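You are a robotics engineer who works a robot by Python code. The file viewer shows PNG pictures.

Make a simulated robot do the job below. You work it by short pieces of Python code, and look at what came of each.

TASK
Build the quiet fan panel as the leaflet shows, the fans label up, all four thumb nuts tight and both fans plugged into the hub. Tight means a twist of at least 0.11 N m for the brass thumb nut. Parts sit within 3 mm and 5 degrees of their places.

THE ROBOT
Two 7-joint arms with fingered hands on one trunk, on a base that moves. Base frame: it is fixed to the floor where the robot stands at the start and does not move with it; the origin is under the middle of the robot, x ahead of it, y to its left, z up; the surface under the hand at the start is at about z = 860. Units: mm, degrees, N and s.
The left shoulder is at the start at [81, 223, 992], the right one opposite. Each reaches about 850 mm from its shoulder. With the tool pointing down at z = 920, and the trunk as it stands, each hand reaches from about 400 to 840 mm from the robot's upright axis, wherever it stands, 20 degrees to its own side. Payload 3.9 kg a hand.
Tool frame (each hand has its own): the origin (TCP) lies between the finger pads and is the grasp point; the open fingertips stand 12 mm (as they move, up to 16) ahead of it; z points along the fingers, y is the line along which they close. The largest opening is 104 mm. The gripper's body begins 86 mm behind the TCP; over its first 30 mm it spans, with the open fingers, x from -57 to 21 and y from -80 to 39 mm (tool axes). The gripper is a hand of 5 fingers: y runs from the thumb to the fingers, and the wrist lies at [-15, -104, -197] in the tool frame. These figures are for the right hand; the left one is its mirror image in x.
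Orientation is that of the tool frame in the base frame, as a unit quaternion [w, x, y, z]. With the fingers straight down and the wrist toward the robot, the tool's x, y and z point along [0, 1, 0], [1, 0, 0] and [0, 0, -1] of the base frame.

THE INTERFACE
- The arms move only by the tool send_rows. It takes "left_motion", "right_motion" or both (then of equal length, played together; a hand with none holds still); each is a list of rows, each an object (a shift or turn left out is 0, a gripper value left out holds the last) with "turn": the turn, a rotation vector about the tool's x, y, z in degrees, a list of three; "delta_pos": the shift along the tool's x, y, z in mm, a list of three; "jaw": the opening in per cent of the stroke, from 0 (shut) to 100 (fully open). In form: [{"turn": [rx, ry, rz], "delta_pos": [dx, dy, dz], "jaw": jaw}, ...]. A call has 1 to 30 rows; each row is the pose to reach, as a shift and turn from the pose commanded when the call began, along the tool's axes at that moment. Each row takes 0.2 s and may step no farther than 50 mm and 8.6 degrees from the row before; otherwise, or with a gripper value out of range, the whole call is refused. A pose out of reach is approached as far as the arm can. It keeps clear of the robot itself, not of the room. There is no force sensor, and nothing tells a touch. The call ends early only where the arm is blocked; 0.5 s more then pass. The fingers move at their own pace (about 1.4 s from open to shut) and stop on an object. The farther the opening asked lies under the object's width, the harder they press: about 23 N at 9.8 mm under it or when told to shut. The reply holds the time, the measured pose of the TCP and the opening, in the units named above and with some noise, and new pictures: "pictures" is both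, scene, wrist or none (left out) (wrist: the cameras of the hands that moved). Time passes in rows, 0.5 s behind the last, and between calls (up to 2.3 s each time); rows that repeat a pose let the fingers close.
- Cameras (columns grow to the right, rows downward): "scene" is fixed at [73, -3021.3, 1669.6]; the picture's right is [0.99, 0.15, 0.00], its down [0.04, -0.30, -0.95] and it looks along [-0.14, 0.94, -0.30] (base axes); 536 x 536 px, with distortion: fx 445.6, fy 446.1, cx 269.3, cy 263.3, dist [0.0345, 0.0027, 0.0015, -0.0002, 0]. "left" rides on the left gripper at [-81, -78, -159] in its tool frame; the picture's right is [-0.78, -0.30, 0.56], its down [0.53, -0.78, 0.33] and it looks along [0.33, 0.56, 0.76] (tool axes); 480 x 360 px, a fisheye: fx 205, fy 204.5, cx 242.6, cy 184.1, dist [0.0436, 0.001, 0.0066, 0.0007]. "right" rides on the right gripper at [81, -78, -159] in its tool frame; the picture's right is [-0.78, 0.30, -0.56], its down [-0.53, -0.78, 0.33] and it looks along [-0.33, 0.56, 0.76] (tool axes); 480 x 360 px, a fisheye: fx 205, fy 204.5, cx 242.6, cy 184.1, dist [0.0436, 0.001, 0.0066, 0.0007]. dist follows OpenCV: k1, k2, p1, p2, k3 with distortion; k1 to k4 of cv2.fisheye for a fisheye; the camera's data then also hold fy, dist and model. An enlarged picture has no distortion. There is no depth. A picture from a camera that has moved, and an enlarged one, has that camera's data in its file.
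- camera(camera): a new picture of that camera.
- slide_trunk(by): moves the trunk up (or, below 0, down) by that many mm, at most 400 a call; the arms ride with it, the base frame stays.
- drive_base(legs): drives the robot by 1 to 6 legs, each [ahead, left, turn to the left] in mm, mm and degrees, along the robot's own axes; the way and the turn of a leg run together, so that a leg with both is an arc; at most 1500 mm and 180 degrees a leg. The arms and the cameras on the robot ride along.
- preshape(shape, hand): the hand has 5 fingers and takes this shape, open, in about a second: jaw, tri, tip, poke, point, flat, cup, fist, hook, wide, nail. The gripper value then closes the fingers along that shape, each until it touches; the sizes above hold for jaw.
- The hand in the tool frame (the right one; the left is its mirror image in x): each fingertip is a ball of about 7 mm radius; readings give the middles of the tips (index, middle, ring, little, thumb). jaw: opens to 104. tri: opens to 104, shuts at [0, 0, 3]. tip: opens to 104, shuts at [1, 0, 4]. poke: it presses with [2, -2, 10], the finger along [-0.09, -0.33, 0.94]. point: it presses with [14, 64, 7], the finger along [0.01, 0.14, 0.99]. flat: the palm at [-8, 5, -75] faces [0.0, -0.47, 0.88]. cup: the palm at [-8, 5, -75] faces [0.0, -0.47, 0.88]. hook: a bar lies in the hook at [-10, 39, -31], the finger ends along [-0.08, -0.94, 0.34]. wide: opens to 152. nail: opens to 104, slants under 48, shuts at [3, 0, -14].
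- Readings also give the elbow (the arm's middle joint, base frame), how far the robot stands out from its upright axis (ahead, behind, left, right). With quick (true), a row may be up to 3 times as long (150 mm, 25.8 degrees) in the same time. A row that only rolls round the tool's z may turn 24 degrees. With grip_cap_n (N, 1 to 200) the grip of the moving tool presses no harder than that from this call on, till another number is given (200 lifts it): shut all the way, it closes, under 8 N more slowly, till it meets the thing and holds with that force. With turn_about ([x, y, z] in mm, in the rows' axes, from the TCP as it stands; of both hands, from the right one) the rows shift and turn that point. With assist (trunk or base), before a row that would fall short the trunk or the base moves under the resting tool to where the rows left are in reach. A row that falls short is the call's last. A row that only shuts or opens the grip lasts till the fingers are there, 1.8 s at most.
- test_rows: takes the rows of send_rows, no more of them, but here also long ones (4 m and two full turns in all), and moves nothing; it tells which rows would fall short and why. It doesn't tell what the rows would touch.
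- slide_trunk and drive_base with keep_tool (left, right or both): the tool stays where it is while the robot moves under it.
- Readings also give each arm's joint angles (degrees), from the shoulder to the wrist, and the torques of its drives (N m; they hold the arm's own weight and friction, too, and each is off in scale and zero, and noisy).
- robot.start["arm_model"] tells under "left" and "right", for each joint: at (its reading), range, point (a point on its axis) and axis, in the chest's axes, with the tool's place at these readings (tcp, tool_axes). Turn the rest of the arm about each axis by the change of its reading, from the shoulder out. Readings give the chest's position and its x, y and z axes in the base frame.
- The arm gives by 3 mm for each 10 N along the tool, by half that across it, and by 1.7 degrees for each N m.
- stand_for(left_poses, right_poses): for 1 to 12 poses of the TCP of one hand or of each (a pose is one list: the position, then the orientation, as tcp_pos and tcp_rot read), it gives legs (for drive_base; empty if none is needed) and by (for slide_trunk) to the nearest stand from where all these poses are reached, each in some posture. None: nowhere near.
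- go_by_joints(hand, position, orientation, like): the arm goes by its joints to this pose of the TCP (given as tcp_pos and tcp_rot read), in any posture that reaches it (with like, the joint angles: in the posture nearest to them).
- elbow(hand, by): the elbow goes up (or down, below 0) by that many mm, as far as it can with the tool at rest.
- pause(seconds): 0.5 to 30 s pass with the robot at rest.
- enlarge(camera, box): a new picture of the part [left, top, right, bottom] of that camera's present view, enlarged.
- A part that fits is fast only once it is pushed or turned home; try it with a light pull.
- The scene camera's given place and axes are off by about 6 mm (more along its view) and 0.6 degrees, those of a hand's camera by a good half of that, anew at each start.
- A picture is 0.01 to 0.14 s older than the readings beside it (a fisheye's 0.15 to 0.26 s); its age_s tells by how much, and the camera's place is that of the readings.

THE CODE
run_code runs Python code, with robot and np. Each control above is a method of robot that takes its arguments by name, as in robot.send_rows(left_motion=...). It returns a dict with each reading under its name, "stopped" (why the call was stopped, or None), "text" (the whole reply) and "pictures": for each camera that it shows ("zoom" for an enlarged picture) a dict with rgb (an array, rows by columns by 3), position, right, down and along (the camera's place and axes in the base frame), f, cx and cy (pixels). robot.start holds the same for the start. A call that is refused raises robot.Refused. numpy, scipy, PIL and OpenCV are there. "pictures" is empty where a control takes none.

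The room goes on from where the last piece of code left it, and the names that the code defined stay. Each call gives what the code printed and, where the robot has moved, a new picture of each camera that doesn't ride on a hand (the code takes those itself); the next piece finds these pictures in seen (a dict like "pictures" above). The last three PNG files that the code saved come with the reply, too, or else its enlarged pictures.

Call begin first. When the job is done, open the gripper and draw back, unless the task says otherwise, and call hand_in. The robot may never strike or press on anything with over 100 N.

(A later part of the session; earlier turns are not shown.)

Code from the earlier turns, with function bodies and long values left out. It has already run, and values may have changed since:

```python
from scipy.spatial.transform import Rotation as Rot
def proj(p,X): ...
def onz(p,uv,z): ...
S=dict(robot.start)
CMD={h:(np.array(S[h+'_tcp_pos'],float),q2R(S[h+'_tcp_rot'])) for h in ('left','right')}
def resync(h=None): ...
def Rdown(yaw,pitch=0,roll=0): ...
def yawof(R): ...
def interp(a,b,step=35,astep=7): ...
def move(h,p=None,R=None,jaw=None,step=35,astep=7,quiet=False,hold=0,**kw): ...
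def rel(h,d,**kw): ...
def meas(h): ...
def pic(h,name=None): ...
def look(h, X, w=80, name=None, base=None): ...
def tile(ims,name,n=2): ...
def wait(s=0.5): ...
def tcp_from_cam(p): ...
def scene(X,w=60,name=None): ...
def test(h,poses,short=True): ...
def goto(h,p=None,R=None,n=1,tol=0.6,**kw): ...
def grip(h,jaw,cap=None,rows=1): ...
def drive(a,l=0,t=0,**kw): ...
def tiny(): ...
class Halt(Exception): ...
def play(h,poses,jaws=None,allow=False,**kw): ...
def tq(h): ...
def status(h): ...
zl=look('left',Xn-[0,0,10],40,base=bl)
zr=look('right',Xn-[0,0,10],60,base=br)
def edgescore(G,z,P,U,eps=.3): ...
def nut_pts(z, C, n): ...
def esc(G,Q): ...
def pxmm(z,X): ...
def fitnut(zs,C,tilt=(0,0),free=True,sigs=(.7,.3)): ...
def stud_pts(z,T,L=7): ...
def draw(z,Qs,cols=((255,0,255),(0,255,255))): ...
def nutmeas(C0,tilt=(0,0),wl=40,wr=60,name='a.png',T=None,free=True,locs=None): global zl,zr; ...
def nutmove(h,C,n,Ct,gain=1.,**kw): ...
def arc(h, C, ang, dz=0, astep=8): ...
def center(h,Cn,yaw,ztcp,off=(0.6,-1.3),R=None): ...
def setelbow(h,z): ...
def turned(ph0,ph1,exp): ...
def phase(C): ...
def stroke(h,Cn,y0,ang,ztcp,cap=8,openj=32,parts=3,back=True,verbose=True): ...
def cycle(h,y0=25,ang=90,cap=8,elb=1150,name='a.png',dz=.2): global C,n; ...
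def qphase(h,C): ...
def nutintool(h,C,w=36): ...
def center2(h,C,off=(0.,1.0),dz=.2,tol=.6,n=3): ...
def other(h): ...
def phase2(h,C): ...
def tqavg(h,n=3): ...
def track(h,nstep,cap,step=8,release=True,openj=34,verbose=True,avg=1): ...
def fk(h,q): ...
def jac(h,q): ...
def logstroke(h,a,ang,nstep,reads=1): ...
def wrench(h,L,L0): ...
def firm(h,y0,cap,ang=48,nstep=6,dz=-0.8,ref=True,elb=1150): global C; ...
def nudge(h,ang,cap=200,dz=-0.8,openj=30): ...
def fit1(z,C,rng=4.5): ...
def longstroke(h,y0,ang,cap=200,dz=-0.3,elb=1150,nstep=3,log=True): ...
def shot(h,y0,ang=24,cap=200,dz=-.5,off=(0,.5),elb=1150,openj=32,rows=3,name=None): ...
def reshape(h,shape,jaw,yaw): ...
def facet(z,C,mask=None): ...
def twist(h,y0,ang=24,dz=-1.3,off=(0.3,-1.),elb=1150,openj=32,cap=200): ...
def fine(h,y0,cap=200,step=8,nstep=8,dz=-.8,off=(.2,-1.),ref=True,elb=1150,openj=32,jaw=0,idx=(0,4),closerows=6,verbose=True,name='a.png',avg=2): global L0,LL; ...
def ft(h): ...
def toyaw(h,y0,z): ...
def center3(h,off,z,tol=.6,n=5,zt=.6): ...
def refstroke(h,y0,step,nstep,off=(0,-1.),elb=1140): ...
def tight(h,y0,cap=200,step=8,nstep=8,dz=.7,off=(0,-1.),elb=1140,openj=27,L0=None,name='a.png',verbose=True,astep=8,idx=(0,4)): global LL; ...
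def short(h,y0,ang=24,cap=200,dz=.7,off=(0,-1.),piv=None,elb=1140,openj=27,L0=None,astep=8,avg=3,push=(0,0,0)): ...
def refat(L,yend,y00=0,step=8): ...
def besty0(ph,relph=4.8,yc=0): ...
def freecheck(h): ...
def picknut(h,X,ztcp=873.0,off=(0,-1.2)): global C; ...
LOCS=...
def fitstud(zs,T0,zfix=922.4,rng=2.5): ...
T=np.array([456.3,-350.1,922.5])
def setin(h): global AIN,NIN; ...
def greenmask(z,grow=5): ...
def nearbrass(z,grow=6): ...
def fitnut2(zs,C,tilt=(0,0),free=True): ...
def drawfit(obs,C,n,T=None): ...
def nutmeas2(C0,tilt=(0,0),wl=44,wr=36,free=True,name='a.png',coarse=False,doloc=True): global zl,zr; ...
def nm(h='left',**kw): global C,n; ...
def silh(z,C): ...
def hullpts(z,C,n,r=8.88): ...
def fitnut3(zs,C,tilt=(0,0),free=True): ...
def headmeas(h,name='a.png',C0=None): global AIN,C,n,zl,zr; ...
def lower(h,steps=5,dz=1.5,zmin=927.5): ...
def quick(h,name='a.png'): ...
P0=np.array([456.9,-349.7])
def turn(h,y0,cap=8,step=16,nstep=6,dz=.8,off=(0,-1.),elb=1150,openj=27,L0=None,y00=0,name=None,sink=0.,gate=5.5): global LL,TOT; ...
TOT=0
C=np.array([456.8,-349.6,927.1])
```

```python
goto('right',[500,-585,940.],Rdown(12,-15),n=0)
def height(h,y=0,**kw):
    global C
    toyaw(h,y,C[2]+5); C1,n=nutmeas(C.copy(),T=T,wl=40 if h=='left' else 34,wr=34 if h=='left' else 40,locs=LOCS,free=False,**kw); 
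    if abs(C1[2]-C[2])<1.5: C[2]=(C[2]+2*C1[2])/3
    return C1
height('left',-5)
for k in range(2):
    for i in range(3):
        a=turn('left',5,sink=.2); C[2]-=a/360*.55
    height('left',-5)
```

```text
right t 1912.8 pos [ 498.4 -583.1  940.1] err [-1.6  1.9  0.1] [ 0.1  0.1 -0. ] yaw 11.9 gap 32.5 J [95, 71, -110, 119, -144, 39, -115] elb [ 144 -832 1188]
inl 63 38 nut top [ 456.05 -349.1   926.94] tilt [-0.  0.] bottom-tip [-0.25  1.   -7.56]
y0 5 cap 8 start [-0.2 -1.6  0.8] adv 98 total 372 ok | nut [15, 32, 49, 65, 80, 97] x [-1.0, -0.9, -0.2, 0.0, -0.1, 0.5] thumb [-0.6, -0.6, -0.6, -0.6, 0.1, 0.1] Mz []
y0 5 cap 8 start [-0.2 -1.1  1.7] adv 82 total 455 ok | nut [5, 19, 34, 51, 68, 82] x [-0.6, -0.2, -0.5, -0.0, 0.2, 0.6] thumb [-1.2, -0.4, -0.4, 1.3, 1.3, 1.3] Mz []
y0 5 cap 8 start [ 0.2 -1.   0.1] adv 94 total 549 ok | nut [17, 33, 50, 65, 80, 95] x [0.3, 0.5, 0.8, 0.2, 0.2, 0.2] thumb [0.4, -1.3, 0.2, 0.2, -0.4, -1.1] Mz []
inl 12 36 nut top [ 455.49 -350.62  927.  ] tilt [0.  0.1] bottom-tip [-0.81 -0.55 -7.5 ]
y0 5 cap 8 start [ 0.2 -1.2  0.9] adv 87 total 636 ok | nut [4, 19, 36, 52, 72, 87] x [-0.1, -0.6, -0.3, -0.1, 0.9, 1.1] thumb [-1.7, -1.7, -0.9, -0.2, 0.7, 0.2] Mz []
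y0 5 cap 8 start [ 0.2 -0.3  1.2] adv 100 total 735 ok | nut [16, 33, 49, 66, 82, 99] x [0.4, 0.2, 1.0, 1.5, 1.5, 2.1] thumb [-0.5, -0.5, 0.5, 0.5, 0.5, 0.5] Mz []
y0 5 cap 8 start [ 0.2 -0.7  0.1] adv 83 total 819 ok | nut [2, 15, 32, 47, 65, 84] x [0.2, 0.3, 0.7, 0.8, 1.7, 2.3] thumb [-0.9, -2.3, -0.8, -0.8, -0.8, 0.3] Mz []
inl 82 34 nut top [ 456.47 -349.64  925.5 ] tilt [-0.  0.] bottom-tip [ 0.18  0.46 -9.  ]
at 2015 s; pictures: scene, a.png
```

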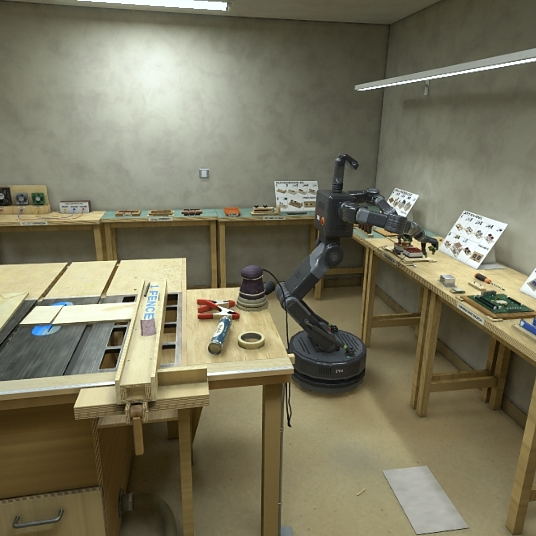

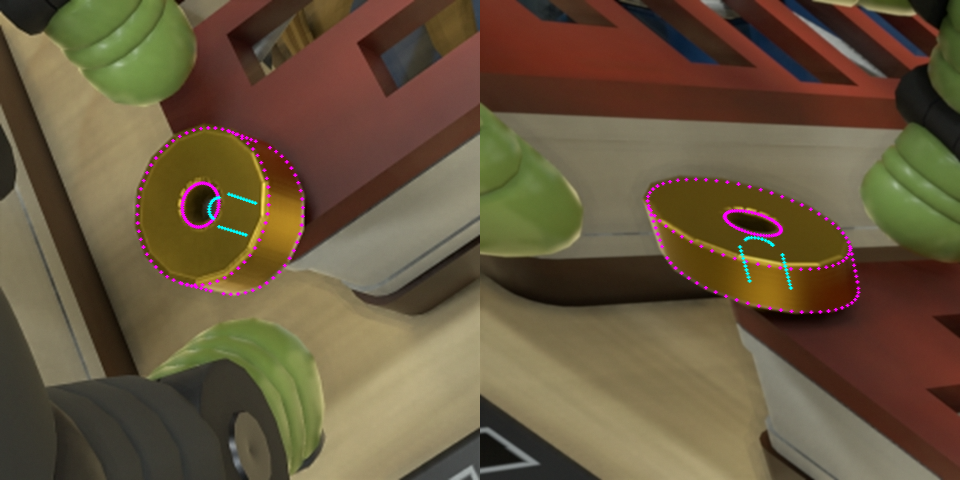

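```python
LREF=refstroke('left',5,8,12,elb=1150)
toyaw('left',5,C[2]+8)
for i in range(6):
    a=turn('left',5,sink=.2,L0=LREF,y00=5); C[2]-=a/360*.6
    if a<45: break
height('left',-5)
```

```text
y0 5 cap 8 start [-0.3 -0.9  0.1] adv 85 total 904 ok | nut [10, 23, 35, 52, 68, 84] x [-1.3, -1.5, -1.4, -1.2, -1.0, -0.8] thumb [-1.0, -1.0, -1.0, 0.4, 0.6, 1.3] Mz [0.06, -0.04, 0.07, -0.06, 0.02, 0.06]
y0 5 cap 8 start [-0.1 -0.4  0.5] adv 90 total 994 ok | nut [9, 23, 42, 57, 74, 90] x [-0.3, -0.8, 0.5, 0.3, -0.0, 0.2] thumb [-1.1, -2.1, 0.3, 0.3, 0.3, 0.3] Mz [0.01, 0.07, 0.01, 0.03, -0.05, -0.09]
y0 5 cap 8 start [-0.1 -1.5  0.3] adv 75 total 1069 ok | nut [17, 33, 49, 52, 56, 71] x [0.5, 1.0, 1.6, 2.7, 2.9, 2.7] thumb [-0.1, -0.1, -0.1, -1.1, -1.1, -1.1] Mz [0.07, 0.01, 0.07, -0.05, -0.09, 0.04]
y0 5 cap 8 start [ 0.1 -0.5  1.3] adv 95 total 1164 ok | nut [18, 34, 49, 64, 79, 95] x [0.0, -0.3, -0.8, 0.0, 0.5, 0.2] thumb [-0.5, -0.5, -0.5, -0.7, -0.7, -0.7] Mz [0.07, -0.0, 0.05, 0.06, 0.07, -0.03]
y0 5 cap 8 start [ 0.4 -0.8  1.1] adv 81 total 1246 ok | nut [2, 17, 32, 49, 64, 80] x [-0.1, 0.2, -0.1, 0.4, 1.2, 1.5] thumb [-2.5, -0.9, -0.9, 0.0, 0.0, 0.0] Mz [0.08, -0.01, 0.06, -0.05, 0.02, -0.03]
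y0 5 cap 8 start [-0.3 -0.5  0.9] adv 67 total 1312 ok | nut [2, 2, 20, 37, 51, 68] x [-1.5, -1.5, -0.9, -1.1, -1.1, -0.3] thumb [-1.2, -1.2, -0.8, -0.1, -1.8, -0.4] Mz [0.06, 0.01, 0.04, 0.04, 0.01, 0.1]
inl 1 36 nut top [ 456.77 -349.69  924.97] tilt [-0.1 -0. ] bottom-tip [ 0.49  0.41 -9.53]
at 2138 s; pictures: scene, a.png
```

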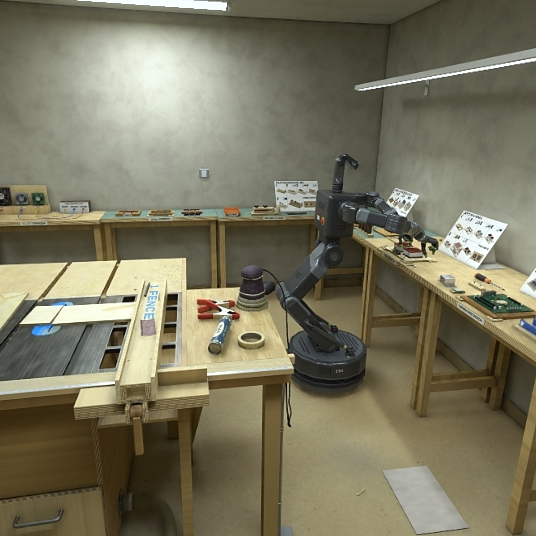

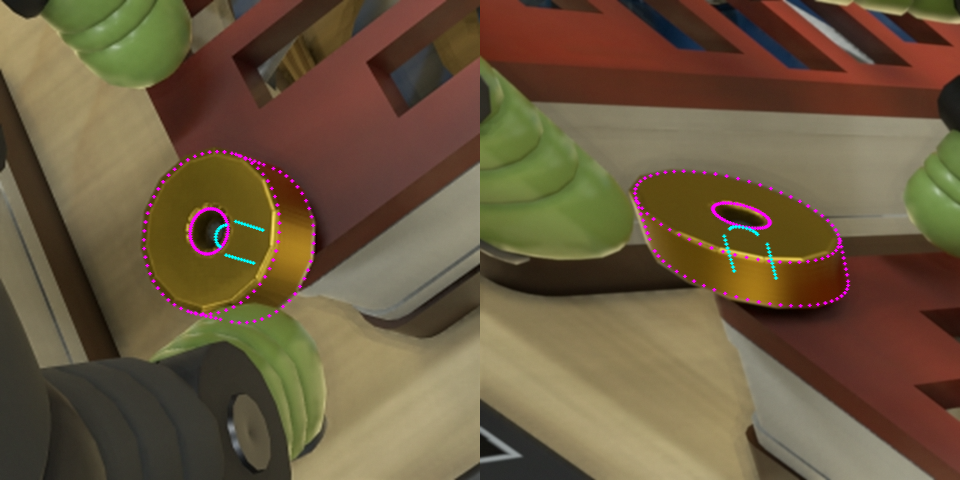

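```python
C[2]=924.9
cap=8
for i in range(7):
    a=turn('left',5,cap=cap,sink=.1,L0=LREF,y00=5,dz=.9); C[2]-=a/360*.6
    if a<45:
        if cap>=14: break
        cap=14
height('left',-5)
```

```text
y0 5 cap 8 start [-0.4 -1.1  0.6] adv 19 total 1331 ok | nut [1, 1, 14, 13, 13, 17] x [-1.3, -1.3, -0.6, -2.4, -2.5, -3.1] thumb [-1.9, -2.3, 0.9, 0.2, 0.6, 0.3] Mz [0.03, -0.01, 0.06, 0.1, 0.01, 0.04]
y0 5 cap 14 start [ 0.4 -0.9  1.6] adv 43 total 1374 OFF | nut [4, 20, 23, 31, 42, 40] x [-1.5, -1.6, -2.2, -2.5, 1.1, 7.2] thumb [-3.4, -0.4, -0.4, -2.9, -1.8, -4.4] Mz [0.01, 0.1, 0.1, 0.13, 0.0, -0.07]
inl 74 39 nut top [ 458.05 -348.07  924.39] tilt [-0. -0.] bottom-tip [  1.75   2.03 -10.11]
at 2173 s; pictures: scene, a.png
```

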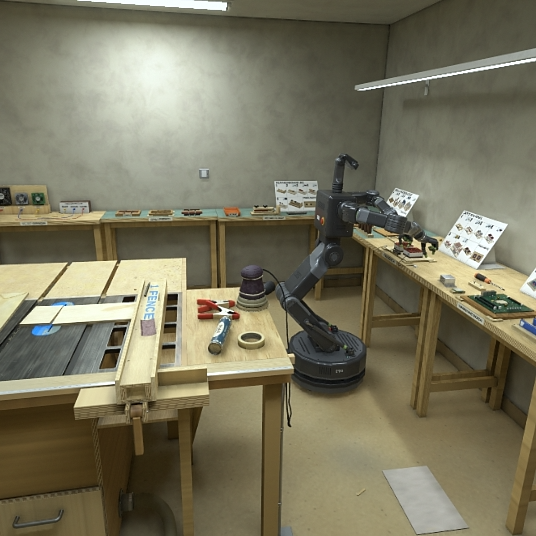

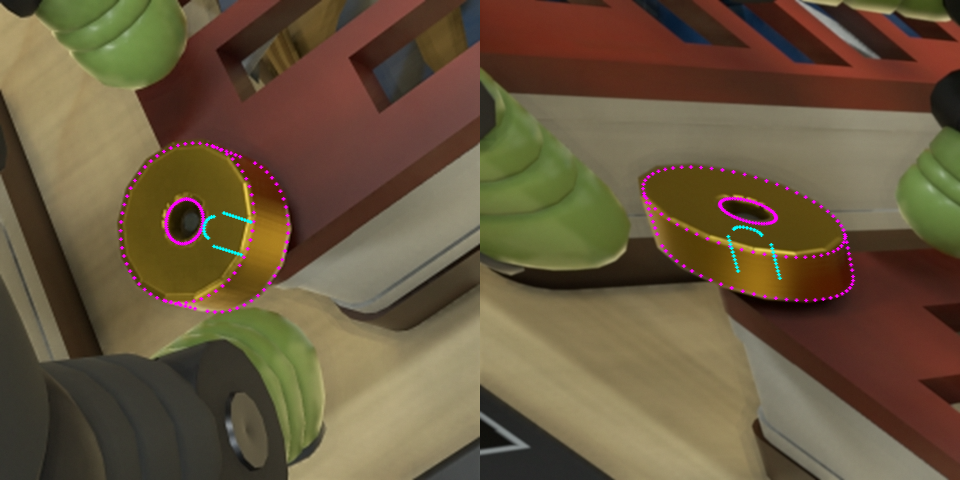

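```python
C=np.array([458,-348.1,924.5])
for i in range(8):
    ph=qphase('left',C)[0][0]; y0=besty0(ph,4.8,-12)
    a=turn('left',y0,cap=200,step=13.3,nstep=3,L0=LREF,y00=5,dz=.5,off=(.1,-1))
tiny()
```

```text
y0 -22 cap 200 start [-0.5 -0.7  0. ] adv 18 total 1392 OFF | nut [0, 3, 9] x [-1.5, -2.1, -13.1] thumb [-3.4, -5.2, 3.9] Mz [-0.01, 0.13, 0.07]
y0 -14 cap 200 start [ 0.1 -0.3  0.8] adv -6 total 1386 OFF | nut [1, 1] x [-1.9, -7.5] thumb [-4.7, 3.1] Mz [0.1, 0.02]
y0 -8 cap 200 start [ 0.2 -1.2  0.4] adv 5 total 1390 ok | nut [0, -1, 0] x [1.5, 0.5, -0.5] thumb [-0.4, -4.8, -5.0] Mz [0.05, 0.06, 0.17]
y0 -13 cap 200 start [-0.5 -1.3 -0.7] adv 2 total 1392 ok | nut [0, 0, 2] x [-3.4, -1.6, -2.4] thumb [-1.8, -3.0, -5.5] Mz [0.07, 0.07, 0.13]
y0 -15 cap 200 start [ 0.5 -0.9  1. ] adv 2 total 1394 OFF | nut [2, 1, -2] x [-3.8, -1.9, -13.5] thumb [-3.4, -4.3, 5.9] Mz [0.09, 0.12, -0.05]
y0 -17 cap 200 start [ 0.  -0.7  0.1] adv -0 total 1394 OFF | nut [1, 1] x [-3.9, -5.6] thumb [-2.2, -5.9] Mz [0.14, 0.15]
y0 -17 cap 200 start [ 0.1 -0.9 -0. ] adv 6 total 1400 OFF | nut [1, 0, 0] x [-2.7, -2.6, -11.6] thumb [-2.8, -4.9, 3.8] Mz [0.12, 0.09, 0.07]
y0 -24 cap 200 start [ 0.2 -1.5  0.5] adv 9 total 1409 ok | nut [3, 8, 12] x [-0.8, 3.3, 2.9] thumb [-2.7, -0.9, -4.3] Mz [0.14, 0.06, 0.16]
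at 2276 s; pictures: scene, t.png
```

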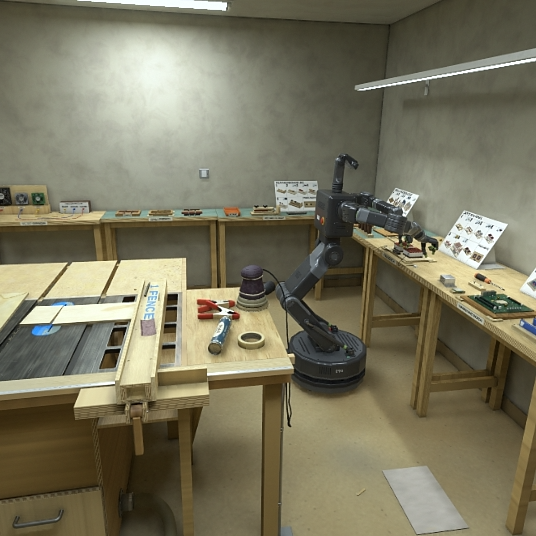

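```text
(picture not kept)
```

```python
r=robot.camera(camera='left'); print([k for k in r.keys()])
def tqs(h,n):
    L=[tq(h)]
    for i in range(n-1): wait(0.5); L.append(tq(h))
    return np.array(L)
def probe(h,y0,ang=32,cap=200,dz=.5,off=(.1,-1.),piv=None,push=(0,0,0),elb=1150,openj=27,n=5,astep=8,Rt=None):
    global TOT
    toyaw(h,y0+3,C[2]+4)
    if elb and abs(S[h+'_elbow'][2]-elb)>25: setelbow(h,elb); resync(h)
    p,R=CMD[h]; move(h,p,R@meas(h)[1].T@(Rdown(y0) if Rt is None else Rdown(y0,*Rt)),quiet=True); freecheck(h)
    a0,X,pt,z=center3(h,off,C[2]+dz,tol=.7,zt=.6); C[:2]=X[:2]
    p0=facet(z,fit1(z,C)); play(h,[CMD[h]]*2,[0]*2,grip_cap_n=min(cap,8)); f0=ft(h)
    if not 24<f0[0,1]-f0[1,1]<35: play(h,[CMD[h]],[openj]); raise Halt('bad grip %s'%f0)
    a=np.array([a0[0],a0[1],0]) if piv is None else np.array([piv[0],piv[1],0])
    ps=arc(h,meas(h)[0]+meas(h)[1]@a,-ang,0,astep=astep+1e-6); N=len(ps)
    ps=[(p+R@np.array(push,float)*(i+1)/N,R) for i,(p,R) in enumerate(ps)]
    play(h,[CMD[h]]+ps,[0]*(N+1),grip_cap_n=cap); q=np.array(S[h+'_joint angles']); f1=ft(h); t1=tqs(h,n); f2=ft(h); e=meas(h)[1].T@(meas(h)[0]-CMD[h][0])
    at=nutintool(h,C)[0]
    play(h,[CMD[h]],[openj]); p1=qphase(h,C)[0]; adv=(p0[0]-p1[0]+5)%(360/14)-5; TOT+=adv
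    rel(h,[0,0,5],quiet=True); c=meas(h)[0]; b=arc(h,c,16); play(h,b+[b[0],CMD[h]]); t0=tqs(h,n)
    W=np.array([wrench(h,[(q,t,0)],[(q,t0.mean(0),0)])[0] for t in t1])
    print('y0 %.0f start %s adv %.1f tot %.0f end %s f %s->%s F %s Mz %.3f %s'%(y0,np.round(a0,1),adv,TOT,np.round(at,1),f1[:,0].tolist(),f2[:,:2].tolist(),np.round(W[:,:3].mean(0),1),W[:,5].mean(),np.round(W[:,5],2).tolist()))
    return W[:,5].mean(),adv,t1,t0
for i in range(4):
    m=probe('left',-15,30,off=(.5,-1))
print(m[2].std(0),m[3].std(0)); tiny()
```

```text
['stopped', 'text', 'taken', 'pictures']
y0 -15 start [ 1.  -1.   0.4] adv 9.1 tot 1418 end [1.9 0.7 0.8] f [-1.3, -4.2]->[[-1.4, 11.2], [-0.2, -12.9]] F [-1.6 -0.7  0. ] Mz 0.114 [0.16, 0.08, 0.09, 0.09, 0.15]
y0 -15 start [ 0.4 -1.3  0.3] adv 0.3 tot 1418 end [-11.5  -2.7   1.1] f [-2.2, 1.6]->[[-3.0, -2.4], [5.1, 1.1]] F [-13.6  -4.3   3.3] Mz 0.074 [0.03, 0.08, 0.09, 0.09, 0.08]
y0 -15 start [ 0.8 -0.5  0.1] adv -0.7 tot 1418 end [0.5 0.7 0.9] f [-1.0, -2.3]->[[-1.0, 12.0], [-2.1, -13.3]] F [-2.3  1.3  0.6] Mz 0.085 [0.07, 0.12, 0.09, 0.05, 0.08]
y0 -15 start [ 0.1 -0.5  0.7] adv 0.5 tot 1418 end [-10.7  -6.6   5.1] f [-0.7, -5.7]->[[-5.3, -12.5], [2.2, 11.2]] F [-9.9 -5.   3.3] Mz 0.083 [0.17, 0.14, 0.16, -0.01, -0.05]
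[1.93377765 0.83417025 2.02405534 1.54306708 0.87126575 0.58260106 0.05642694] [0.19239543 0.07949843 0.06705222 0.11288933 0.026533   0.03878144 0.02039608]
at 2337 s; pictures: scene, t.png
```

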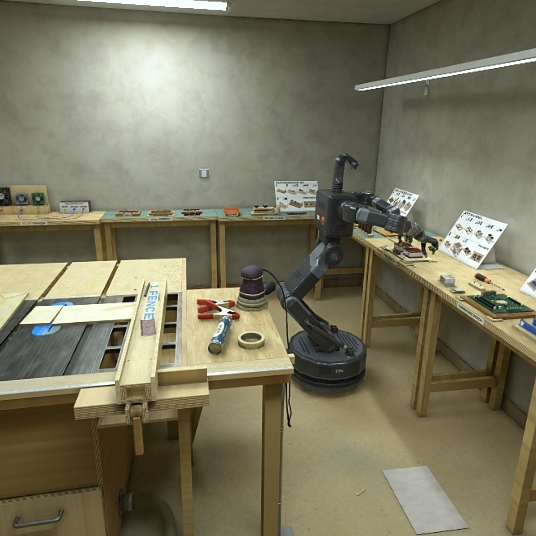

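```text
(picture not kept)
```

```python
for i,y0 in enumerate((-10,-18,-26,-34,-14,-22)):
    m=probe('left',y0,33,off=(.9,-1),n=2,dz=.3)
tiny()
```

```text
y0 -10 start [ 0.7 -1.5 -0.3] adv -0.1 tot 1418 end [ 3.3 -1.5  0.6] f [-1.4, -6.1]->[[-2.0, 3.9], [-6.0, 0.9]] F [ 6.4 -4.8 -2.2] Mz 0.046 [0.12, -0.03]
y0 -18 start [ 0.4 -1.1 -0.4] adv 0.1 tot 1418 end [-4.9 -1.  -0.1] f [-1.2, -5.2]->[[-1.2, 10.7], [-5.2, -13.9]] F [-4.2  1.1  1.1] Mz 0.085 [0.07, 0.09]
y0 -26 start [ 0.9 -0.6  0.7] adv 19.3 tot 1437 end [13.4  2.2  0.8] f [-3.4, -1.6]->[[-3.4, -3.0], [0.1, -8.4]] F [11.8  1.8 -0.2] Mz 0.058 [0.09, 0.03]
y0 -34 start [ 1.1 -1.2  0.2] adv 5.2 tot 1443 end [ 2.1 -1.7  0.8] f [-1.6, -3.3]->[[-1.6, 10.0], [-3.3, -13.8]] F [ 2.8 -0.8 -3.1] Mz 0.138 [0.13, 0.14]
y0 -14 start [ 1.2  0.1 -0.2] adv 0.8 tot 1443 end [ 5.8  0.3 -0.5] f [-1.3, -7.0]->[[-2.5, 8.0], [-5.8, 0.4]] F [ 7.1 -4.9 -0.5] Mz 0.039 [0.05, 0.03]
y0 -22 start [ 0.3 -1.5  0.6] adv 0.4 tot 1444 end [-2.   0.1  0.5] f [0.0, -4.5]->[[-1.5, 11.7], [-4.5, -12.9]] F [-0.5  0.5  0.2] Mz 0.038 [0.03, 0.05]
at 2417 s; pictures: scene, t.png
```

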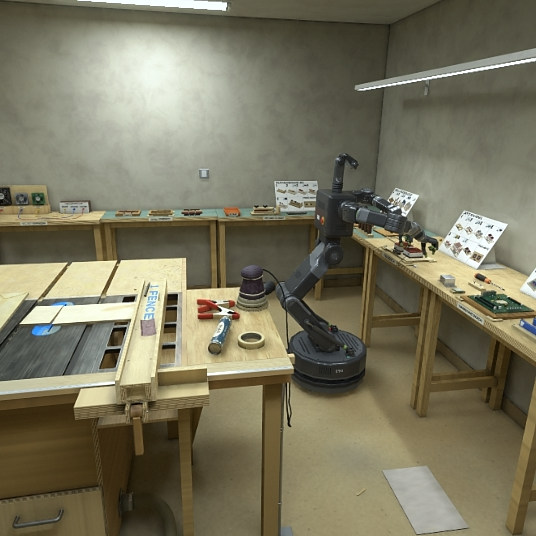

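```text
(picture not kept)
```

```python
NUT={'RB':np.array([540.5,-430.8,923.9]),'RA':np.array([457.5,-349,924.3])}
resync(); rel('left',[0,0,75],step=20,quiet=True)
goto('right',[470,-600,1020.],Rdown(0,-10),n=0)
goto('left',[470,-200,1010],Rdown(-40),n=0)
drive(105,55,0)
goto('left',[680,-110,1010],Rdown(-45,-10),n=0)
b=pic('left'); zs=[look('left',X,50,base=b) for X in ([901,-23,868],[920,-190,868])]
z3=look('left',[860,-240,930],150,base=b)
tile([b,z3]+zs,'a.png')
```

```text
right t 2418.9 pos [ 468.6 -600.7 1019.4] err [-1.4 -0.7 -0.6] [-0.3 -0.1  0.2] yaw 0.2 gap 32.5 J [106, 74, -104, 126, -128, 60, -116] elb [ 128 -838 1211]
left t 2420.6 pos [ 467.7 -197.6 1013.2] err [-2.3  2.4  3.2] [ 0.4 -0.1 -0. ] yaw -40.0 gap 30.0 J [100, 47, -96, 113, 76, -54, 31] elb [ 252  146 1223]
elbows [ 357.  203. 1222.] [ 231. -781. 1213.] base [ 108.2 -249.7] 0.3 chest [  86. -250. 1191.] [-306.0, 85.0]
left t 2424.5 pos [ 680.5 -109.4 1007.7] err [ 0.5  0.6 -2.3] [ 0.  -0.   0.2] yaw -44.8 gap 30.0 J [93, 46, -93, 91, 91, -40, 0] elb [ 364  197 1195]
at 2425 s; pictures: scene, a.png
```

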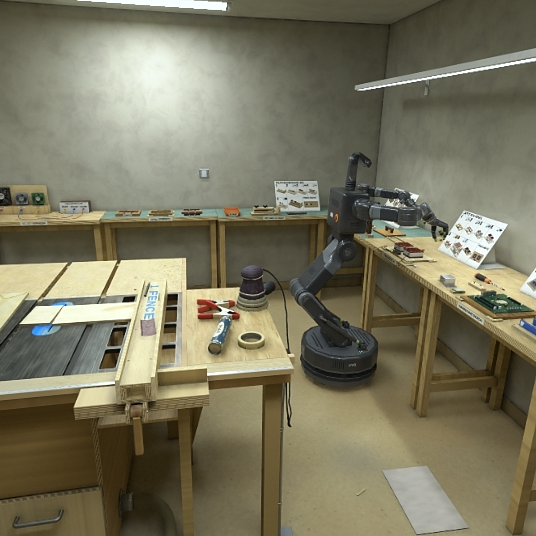

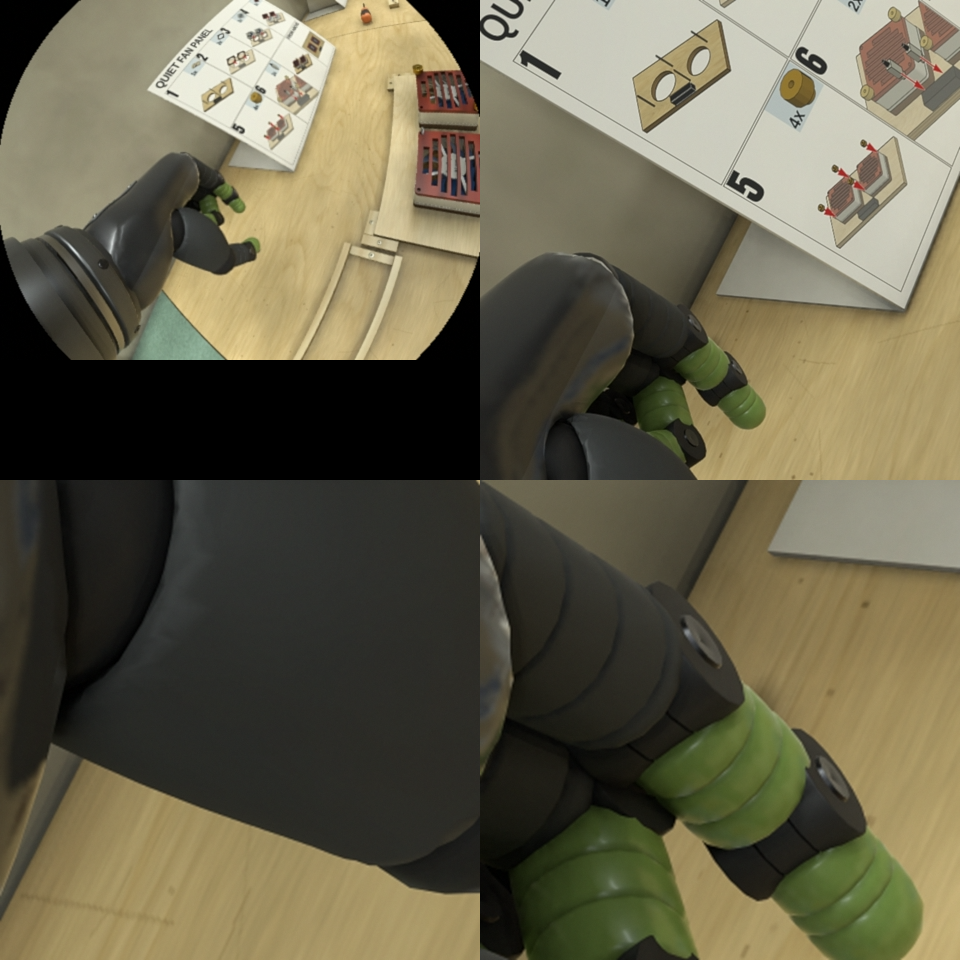

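```python
def Rtilt(yaw,roll,pitch=0): return Rdown(yaw)@Rot.from_euler('yx',[roll,pitch],degrees=True).as_matrix()
print(np.round(Rtilt(-90,20),2))
for yaw in (-90,-75,-60):
    for X in ([901,-23,873],[920,-190,873]):
        R=Rtilt(yaw,22); print(yaw,X,end=' '); test('left',[(np.array([760,X[1]+30,980.]),R),(np.array(X)+[0,0,60],R),(np.array(X,float),R)])
print(onz(z3,(237,293),861),onz(z3,(425,310),861),onz(z3,(245,215),861),onz(z3,(215,280),861))
```

```text
[[ 0.94  0.    0.34]
 [ 0.   -1.    0.  ]
 [ 0.34  0.   -0.94]]
-90 [901, -23, 873] left hand would fall short: row 2, 3 (row 2: the arm is stretched; short by 106.0 mm and 0.0 degrees; no clear posture reaches the last pose from here; it does with the base 100.0 mm ahead and 0.0 to the left and the trunk moved by -150.0; with assist the robot looks for a place from which the rows are in reach)
-90 [920, -190, 873] left hand would fall short: row 2, 3 (row 2: the arm is stretched; short by 111.0 mm and 0.0 degrees; no clear posture reaches the last pose from here; it does with the base 100.0 mm ahead and 0.0 to the left and the trunk moved by -300.0; with assist the robot looks for a place from which the rows are in reach)
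-75 [901, -23, 873] left hand would fall short: row 2, 3 (row 2: the arm is stretched; short by 75.0 mm and 0.0 degrees; the last pose is in reach with the trunk moved by -250.0 mm; with assist the robot looks for a place from which the rows are in reach)
-75 [920, -190, 873] left hand would fall short: row 2, 3 (row 2: the arm is stretched; short by 90.0 mm and 0.0 degrees; the last pose is in reach with the trunk moved by -300.0 mm; with assist the robot looks for a place from which the rows are in reach)
-60 [901, -23, 873] left hand would fall short: row 2, 3 (row 2: the arm is stretched; short by 53.0 mm and 0.0 degrees; the last pose is in reach with the trunk moved by -150.0 mm; with assist the robot looks for a place from which the rows are in reach)
-60 [920, -190, 873] left hand would fall short: row 2, 3 (row 2: the arm is stretched; short by 74.0 mm and 0.0 degrees; the last pose is in reach with the trunk moved by -250.0 mm; with assist the robot looks for a place from which the rows are in reach)
[ 944.40518684 -245.85550874  861.        ] [ 752.82870831 -246.82839776  861.        ] [ 990.58987798 -332.030387    861.        ] [ 984.7707604  -257.26205602  861.        ]
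at 2425 s; pictures: scene
```

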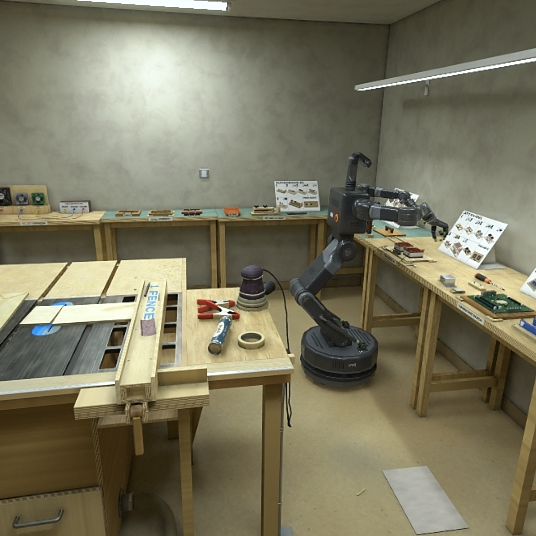

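```python
print(onz(zs[1],(262,0),860.5),onz(zs[1],(212,110),860.5),onz(zs[0],(0,440),860.5),onz(zs[0],(80,280),860.5))
print(S['stands out'],S['chest position'],S['chest axes'])
for yaw,roll,pitch in ((0,0,-7),(-20,10,-7),(-30,20,-7),(-45,25,-7)):
    for X in ([901,-23,873],[920,-190,873]):
        R=Rtilt(yaw,roll,pitch); print(yaw,roll,X,np.round(np.array(X)+R@[15,-104,-197]),end=' '); test('left',[(np.array([760,X[1]+30,980.]),R),(np.array(X,float),R)])
```

```text
[ 973.76989776 -267.9681243   860.5       ] [ 970.70435686 -229.78626343  860.5       ] [969.15846619  65.54845131 860.5       ] [970.12289071  20.39818901 860.5       ]
[625.0, 364.0, 514.0, 604.0] [159.2, -211.2, 1190.7] [[0.9495, 0.3122, -0.0297], [-0.3123, 0.95, 0.0005], [0.0283, 0.0088, 0.9996]]
0 0 [901, -23, 873] [ 774.   -8. 1056.] left hand would fall short: row 2 (row 2: the arm is stretched; short by 35.0 mm and 0.0 degrees; the last pose is in reach with the trunk moved by -200.0 mm; with assist the robot looks for a place from which the rows are in reach)
0 0 [920, -190, 873] [ 793. -175. 1056.] left hand would fall short: row 2 (row 2: joint 4 at its end (1 is at the shoulder); short by 69.0 mm and 0.0 degrees; the last pose is in reach with the trunk moved by -200.0 mm; with assist the robot looks for a place from which the rows are in reach)
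-20 10 [901, -23, 873] [ 775.    2. 1055.] left hand would fall short: row 2 (row 2: the arm is stretched; short by 37.0 mm and 0.0 degrees; the last pose is in reach with the trunk moved by -200.0 mm; with assist the robot looks for a place from which the rows are in reach)
-20 10 [920, -190, 873] [ 794. -165. 1055.] left hand would fall short: row 2 (row 2: the arm is stretched; short by 73.0 mm and 0.0 degrees; the last pose is in reach with the trunk moved by -200.0 mm; with assist the robot looks for a place from which the rows are in reach)
-30 20 [901, -23, 873] [ 765.   -6. 1049.] left hand would fall short: row 2 (row 2: the arm is stretched; short by 27.0 mm and 0.0 degrees; the last pose is in reach with the trunk moved by -200.0 mm; with assist the robot looks for a place from which the rows are in reach)
-30 20 [920, -190, 873] [ 784. -173. 1049.] left hand would fall short: row 2 (row 2: the arm is stretched; short by 65.0 mm and 0.0 degrees; the last pose is in reach with the trunk moved by -150.0 mm; with assist the robot looks for a place from which the rows are in reach)
-45 25 [901, -23, 873] [ 763.   17. 1044.] left hand would fall short: row 2 (row 2: the arm is stretched; short by 30.0 mm and 0.0 degrees; the last pose is in reach with the trunk moved by -200.0 mm; with assist the robot looks for a place from which the rows are in reach)
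-45 25 [920, -190, 873] [ 782. -150. 1044.] left hand would fall short: row 2 (row 2: the arm is stretched; short by 61.0 mm and 0.0 degrees; the last pose is in reach with the trunk moved by -150.0 mm; with assist the robot looks for a place from which the rows are in reach)
at 2425 s; pictures: scene
```

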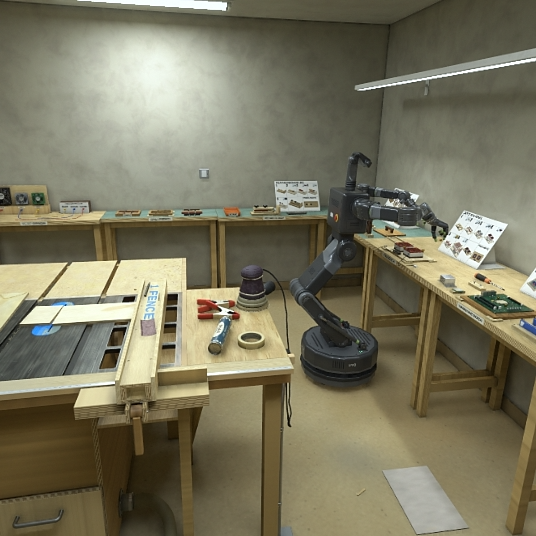

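```python
resync(); goto('left',[600,-20,1010],Rdown(0,0),n=0)
drive(15,0,0); drive(0,0,-24)
status('left'); status('right')
for yaw,roll,pitch in ((0,0,-7),(-30,15,-7)):
    for X in ([901,-23,873],[920,-190,873]):
        R=Rtilt(yaw,roll,pitch); print(yaw,roll,X,end=' '); test('left',[(np.array([760,X[1]+30,980.]),R),(np.array(X,float),R)])
```

```text
left t 2426.7 pos [ 599.3  -20.3 1011. ] err [-0.7 -0.3  1. ] [-0.1 -0.2 -0.2] yaw -0.2 gap 30.0 J [100, 57, -97, 115, 61, -68, 64] elb [ 311  239 1220]
elbows [ 327.  240. 1215.] [ 245. -782. 1212.] base [ 122.7 -250.4] 0.3 chest [ 101. -249. 1193.] [-308.0, 83.0]
elbows [ 507.  114. 1218.] [  19. -787. 1216.] base [ 120.9 -251.2] -23.6 chest [ 102. -241. 1194.] [-308.0, 83.0]
left t 2430.8 pos [ 665.4 -237.5 1010.7] err [0. 0. 0.] [0. 0. 0.] yaw -23.9 gap 30.0 J [100, 57, -97, 115, 61, -68, 64] elb [ 507  114 1218]
right t 2430.8 pos [ 429.4 -707.6 1019.5] err [0. 0. 0.] [0. 0. 0.] yaw -23.3 gap 32.5 J [105, 74, -105, 126, -129, 60, -116] elb [  19 -787 1216]
0 0 [901, -23, 873] every row is in reach
0 0 [920, -190, 873] every row is in reach
-30 15 [901, -23, 873] every row is in reach
-30 15 [920, -190, 873] every row is in reach
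at 2431 s; pictures: scene
```

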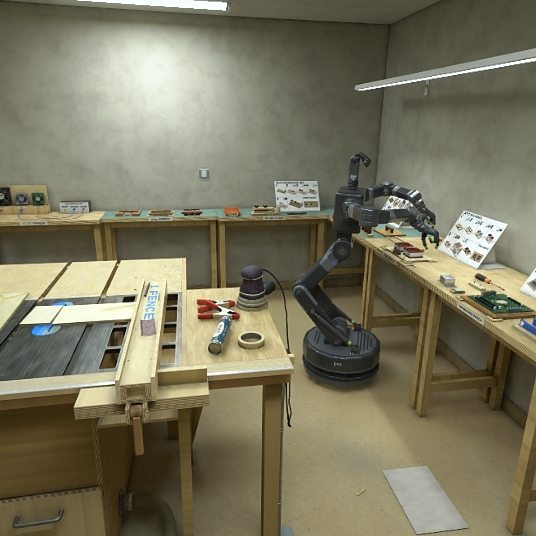

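```python
import itertools
def hullL(p,R):
    A=np.array(list(itertools.product([-20,58],[-45,43],[-90,-45]))); A2=np.array(list(itertools.product([-9,9],[-35,45],[-45,0]))); B=np.array(list(itertools.product([-21,57],[-80,39],[-129,-86])))
    cam=p+R@[-81,-78,-159]; P=p+np.vstack([A,A2,B])@R.T
    return 'xmax %.0f ymin %.0f at %s cam %s'%(P[:,0].max(),P[:,1].min(),np.round(P[P[:,1].argmin()]),np.round(cam))
for X,opts in (([901,-23,873],((0,0,-7),(-20,10,-6),(-30,15,-5))),([920,-190,873],((-50,20,-6),(-60,22,-6),(-70,22,-6),(-80,22,-5)))):
    for o in opts:
        R=Rtilt(*o); print(X,o,hullL(np.array(X,float),R),end=' '); test('left',[(np.array([760,X[1]+30,980.]),R),(np.array(X,float),R)])
R=Rtilt(-20,10,-6)
goto('left',[720,-60,1000],R,n=0,jaw=36)
goto('left',[860,-23,925],R,n=0,step=20)
b=pic('left'); z=look('left',[901,-23,868],44,base=b); z2=look('left',[920,-190,868],44,base=b); tile([b,z,z2],'a.png',3)
```

```text
[901, -23, 873] (0, 0, -7) xmax 946 ymin -44 at [806. -44. 991.] cam [ 804. -104. 1021.] every row is in reach
[901, -23, 873] (-20, 10, -6) xmax 953 ymin -72 at [ 911.  -72. 1000.] cam [ 777.  -92. 1007.] every row is in reach
[901, -23, 873] (-30, 15, -5) xmax 956 ymin -84 at [899. -84. 995.] cam [764. -82. 998.] every row is in reach
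[920, -190, 873] (-50, 20, -6) xmax 973 ymin -252 at [ 888. -252.  990.] cam [ 762. -205.  986.] every row is in reach
[920, -190, 873] (-60, 22, -6) xmax 970 ymin -247 at [ 875. -247.  988.] cam [ 758. -180.  981.] every row is in reach
[920, -190, 873] (-70, 22, -6) xmax 967 ymin -241 at [ 883. -241.  953.] cam [ 763. -152.  981.] every row is in reach
[920, -190, 873] (-80, 22, -5) xmax 963 ymin -236 at [ 920. -236.  874.] cam [ 772. -127.  983.] every row is in reach
left t 2433.3 pos [720.1 -60.9 998.7] err [ 0.1 -0.9 -1.3] [-0.   0.1 -0.1] yaw -20.1 gap 37.4 J [96, 80, -97, 115, 52, -61, 46] elb [ 422  211 1195]
left t 2435.7 pos [857.9 -22.2 926. ] err [-2.1  0.8  1. ] [ 0. -0.  0.] yaw -20.0 gap 37.4 J [92, 65, -106, 77, 63, -38, 29] elb [ 481  155 1187]
at 2436 s; pictures: scene, a.png
```

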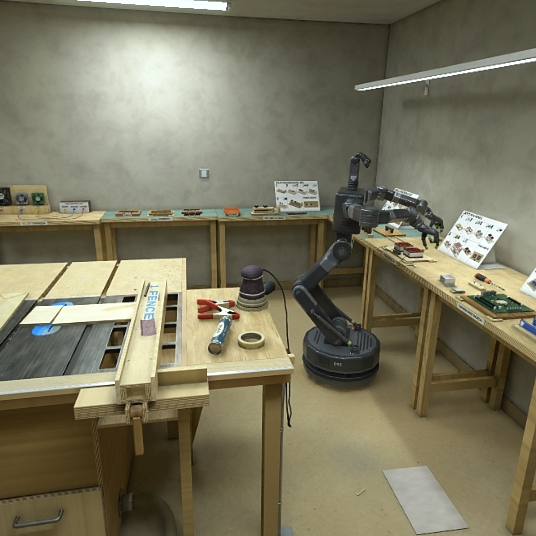

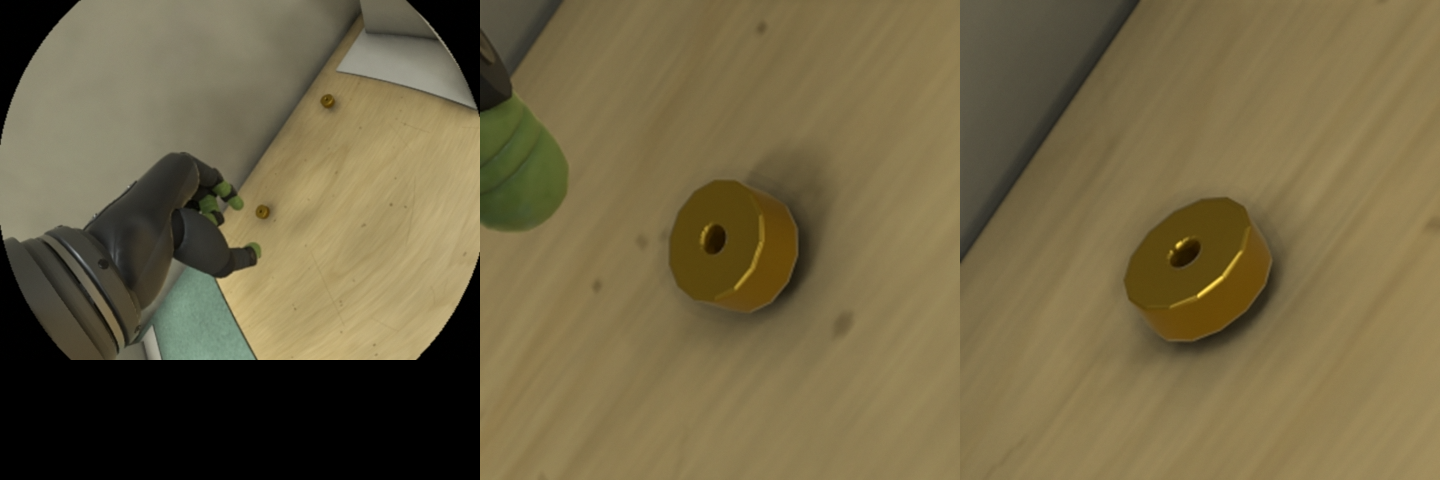

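```python
N2=onz(z,proj(z,fit1(z,np.array([901,-23,872.4]))),872.4); N4=onz(z2,proj(z2,fit1(z2,np.array([920,-190,872.4]))),872.4); print(N2,N4)
print('wall',onz(z2,(178,0),860.5),onz(z2,(0,258),860.5))
def picknut(h,X,zc=869.3,lift=(0,0,24)):
    global C
    C=np.array(X,float); R=CMD[h][1]; pin=np.array([0,-1.1,3.7]); top=pin+R.T@[0,0,C[2]-zc]; P=C-R@top; off=top[:2]
    goto(h,P+[0,0,22],R,n=0,step=10,quiet=True); goto(h,P+[0,0,9],R,n=0,step=6,quiet=True)
    def cen_(dz,tol,n):
        for i in range(n):
            a,X,pt,z=nutintool(h,C); Rm=meas(h)[1]; d=X-Rm@top+[0,0,dz]-pt
            if np.linalg.norm(d[:2])<tol and abs(d[2])<tol or i==n-1: break
            if np.linalg.norm(d[:2])>8: raise Halt('far %s'%d)
            rel(h,d*(1 if i==0 else .8),step=3,hold=2,quiet=True); freecheck(h)
        return d,X,pt,z
    cen_(3,1.3,3); d,X,pt,z=cen_(0,.6,5); print('before',np.round(d,1),np.round(X,1),np.round(pt,1))
    play(h,[CMD[h]]*4,[0]*4,grip_cap_n=8); print(ft(h).tolist(),S[h+'_finger_gap'])
    rel(h,lift,step=6,quiet=True,hold=1); print(ft(h).tolist(),S[h+'_finger_gap'])
    p,R=meas(h); z2=look(h,p+R@[0,-1,4],44); tile([z,z2],'a.png'); return top
top2=picknut('left',N2,lift=(-4,0,24))
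```

```text
[897.83861649 -23.41412551 872.4       ] [ 915.96041934 -189.35305522  872.4       ]
wall [ 970.57091363 -234.4125806   860.5       ] [ 970.62601218 -186.53266499  860.5       ]
before [ 1.   0.8 -2.3] [899.4 -25.2 872.4] [898.8 -26.9 875.4]
[[-0.7, 6.5, 4.6], [2.7, -20.2, 3.1]] 9.4
[[-0.2, 8.8, 4.1], [-0.5, -19.0, 2.7]] 10.4
at 2448 s; pictures: scene, a.png
```

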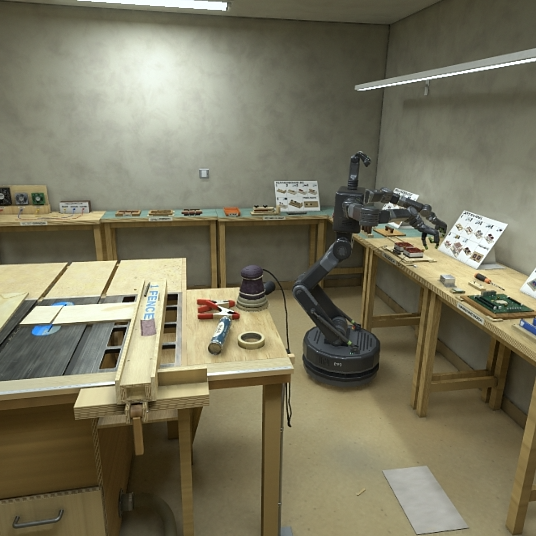

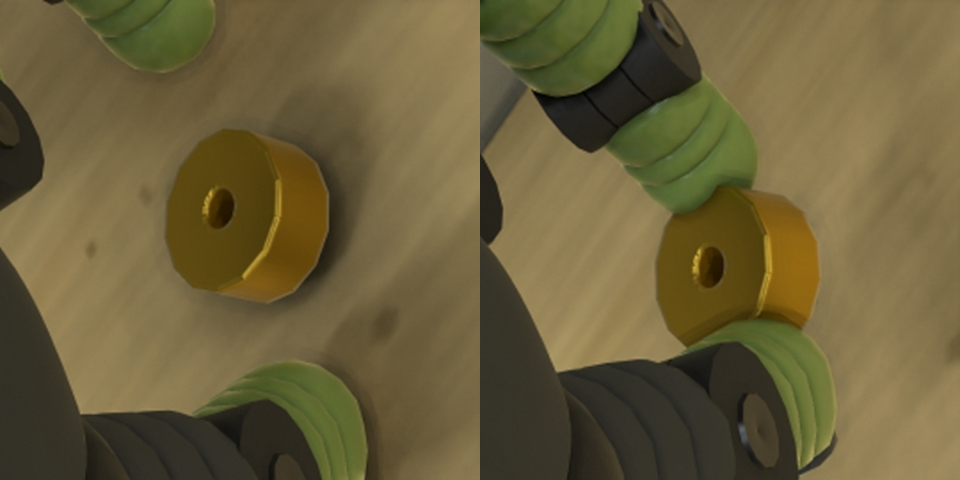

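```python
def setdown(h,xy,z,R,via=935):
    goto(h,[xy[0],xy[1],via],R,n=0,step=20,quiet=True); goto(h,[xy[0],xy[1],z+8],R,n=0,step=10,quiet=True)
    for i in range(4):
        d=z-meas(h)[0][2]
        if d>-.6: break
        rel(h,[0,0,d*(.75 if i==0 else 1)],step=2,hold=2,quiet=True)
    status(h); print(ft(h).tolist()); play(h,[CMD[h]],[34]); rel(h,[0,0,25],step=6,quiet=True)
    X=np.r_[xy,872.4]; z=look(h,X-[0,0,4],50); X=onz(z,proj(z,fit1(z,X,6)),872.4); print('nut now',np.round(X,1)); tile([z],'a.png',1); return X
resync(); R=Rtilt(-20,10,-6)
goto('left',[850,-25,935],R,n=0,step=15,quiet=True)
N2=setdown('left',(695,-40),875.7,R)
```

```text
left t 2455.4 pos [694.7 -39.5 875.7] err [-0.3  0.5 -1.2] [ 0.  -0.   0.1] yaw -19.9 gap 9.3 J [80, 81, -103, 115, 30, -48, 63] elb [ 416  216 1176]
[[-0.2, 8.8, 4.1], [1.5, -18.9, 3.0]]
nut now [693.9 -36.  872.4]
at 2459 s; pictures: scene, a.png
```

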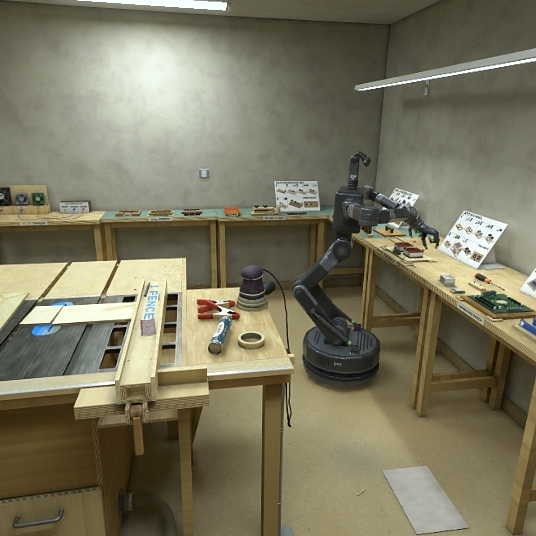

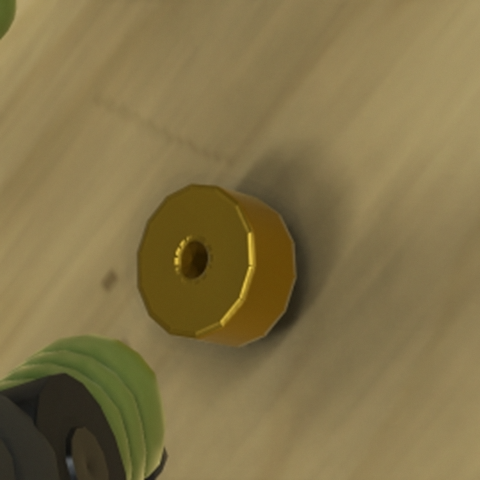

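```python
R=Rtilt(-78,22,-2); print(hullL(np.array([916,-189,873.]),R))
resync(); rel('left',[0,0,60],step=20,quiet=True)
test('left',[(np.array([760,-90,970.]),R),(np.array([895,-130,915.]),R),(np.array([916,-189,873.]),R)])
goto('left',[760,-90,970],R,n=0,jaw=34)
goto('left',[895,-130,915],R,n=0,step=20)
goto('left',[905,-175,900],R,n=0,step=10)
b=pic('left'); z=look('left',N4-[0,0,4],44,base=b); N4=onz(z,proj(z,fit1(z,N4)),872.4); print(N4)
tile([b,z,scene([850,-200,950],70)],'a.png',3)
```

```text
xmax 961 ymin -239 at [ 873. -239.  950.] cam [ 767. -137.  987.]
every row is in reach
left t 2462.2 pos [763.1 -90.3 971.8] err [ 3.1 -0.3  1.8] [ 0.1 -0.3 -0. ] yaw -78.0 gap 35.2 J [87, 75, -91, 94, 98, -41, -47] elb [ 442  191 1186]
left t 2465.3 pos [ 892.5 -129.1  913.7] err [-2.5  0.9 -1.3] [ 0.1 -0.   0.1] yaw -77.9 gap 35.2 J [79, 48, -85, 49, 115, -44, -74] elb [ 530   70 1145]
left t 2466.9 pos [ 905.4 -174.4  900.3] err [0.4 0.6 0.3] [-0.3  0.2  0. ] yaw -78.0 gap 35.2 J [78, 39, -85, 38, 117, -44, -77] elb [ 542   20 1139]
[ 916.00330251 -190.24940847  872.4       ]
at 2467 s; pictures: scene, a.png
```

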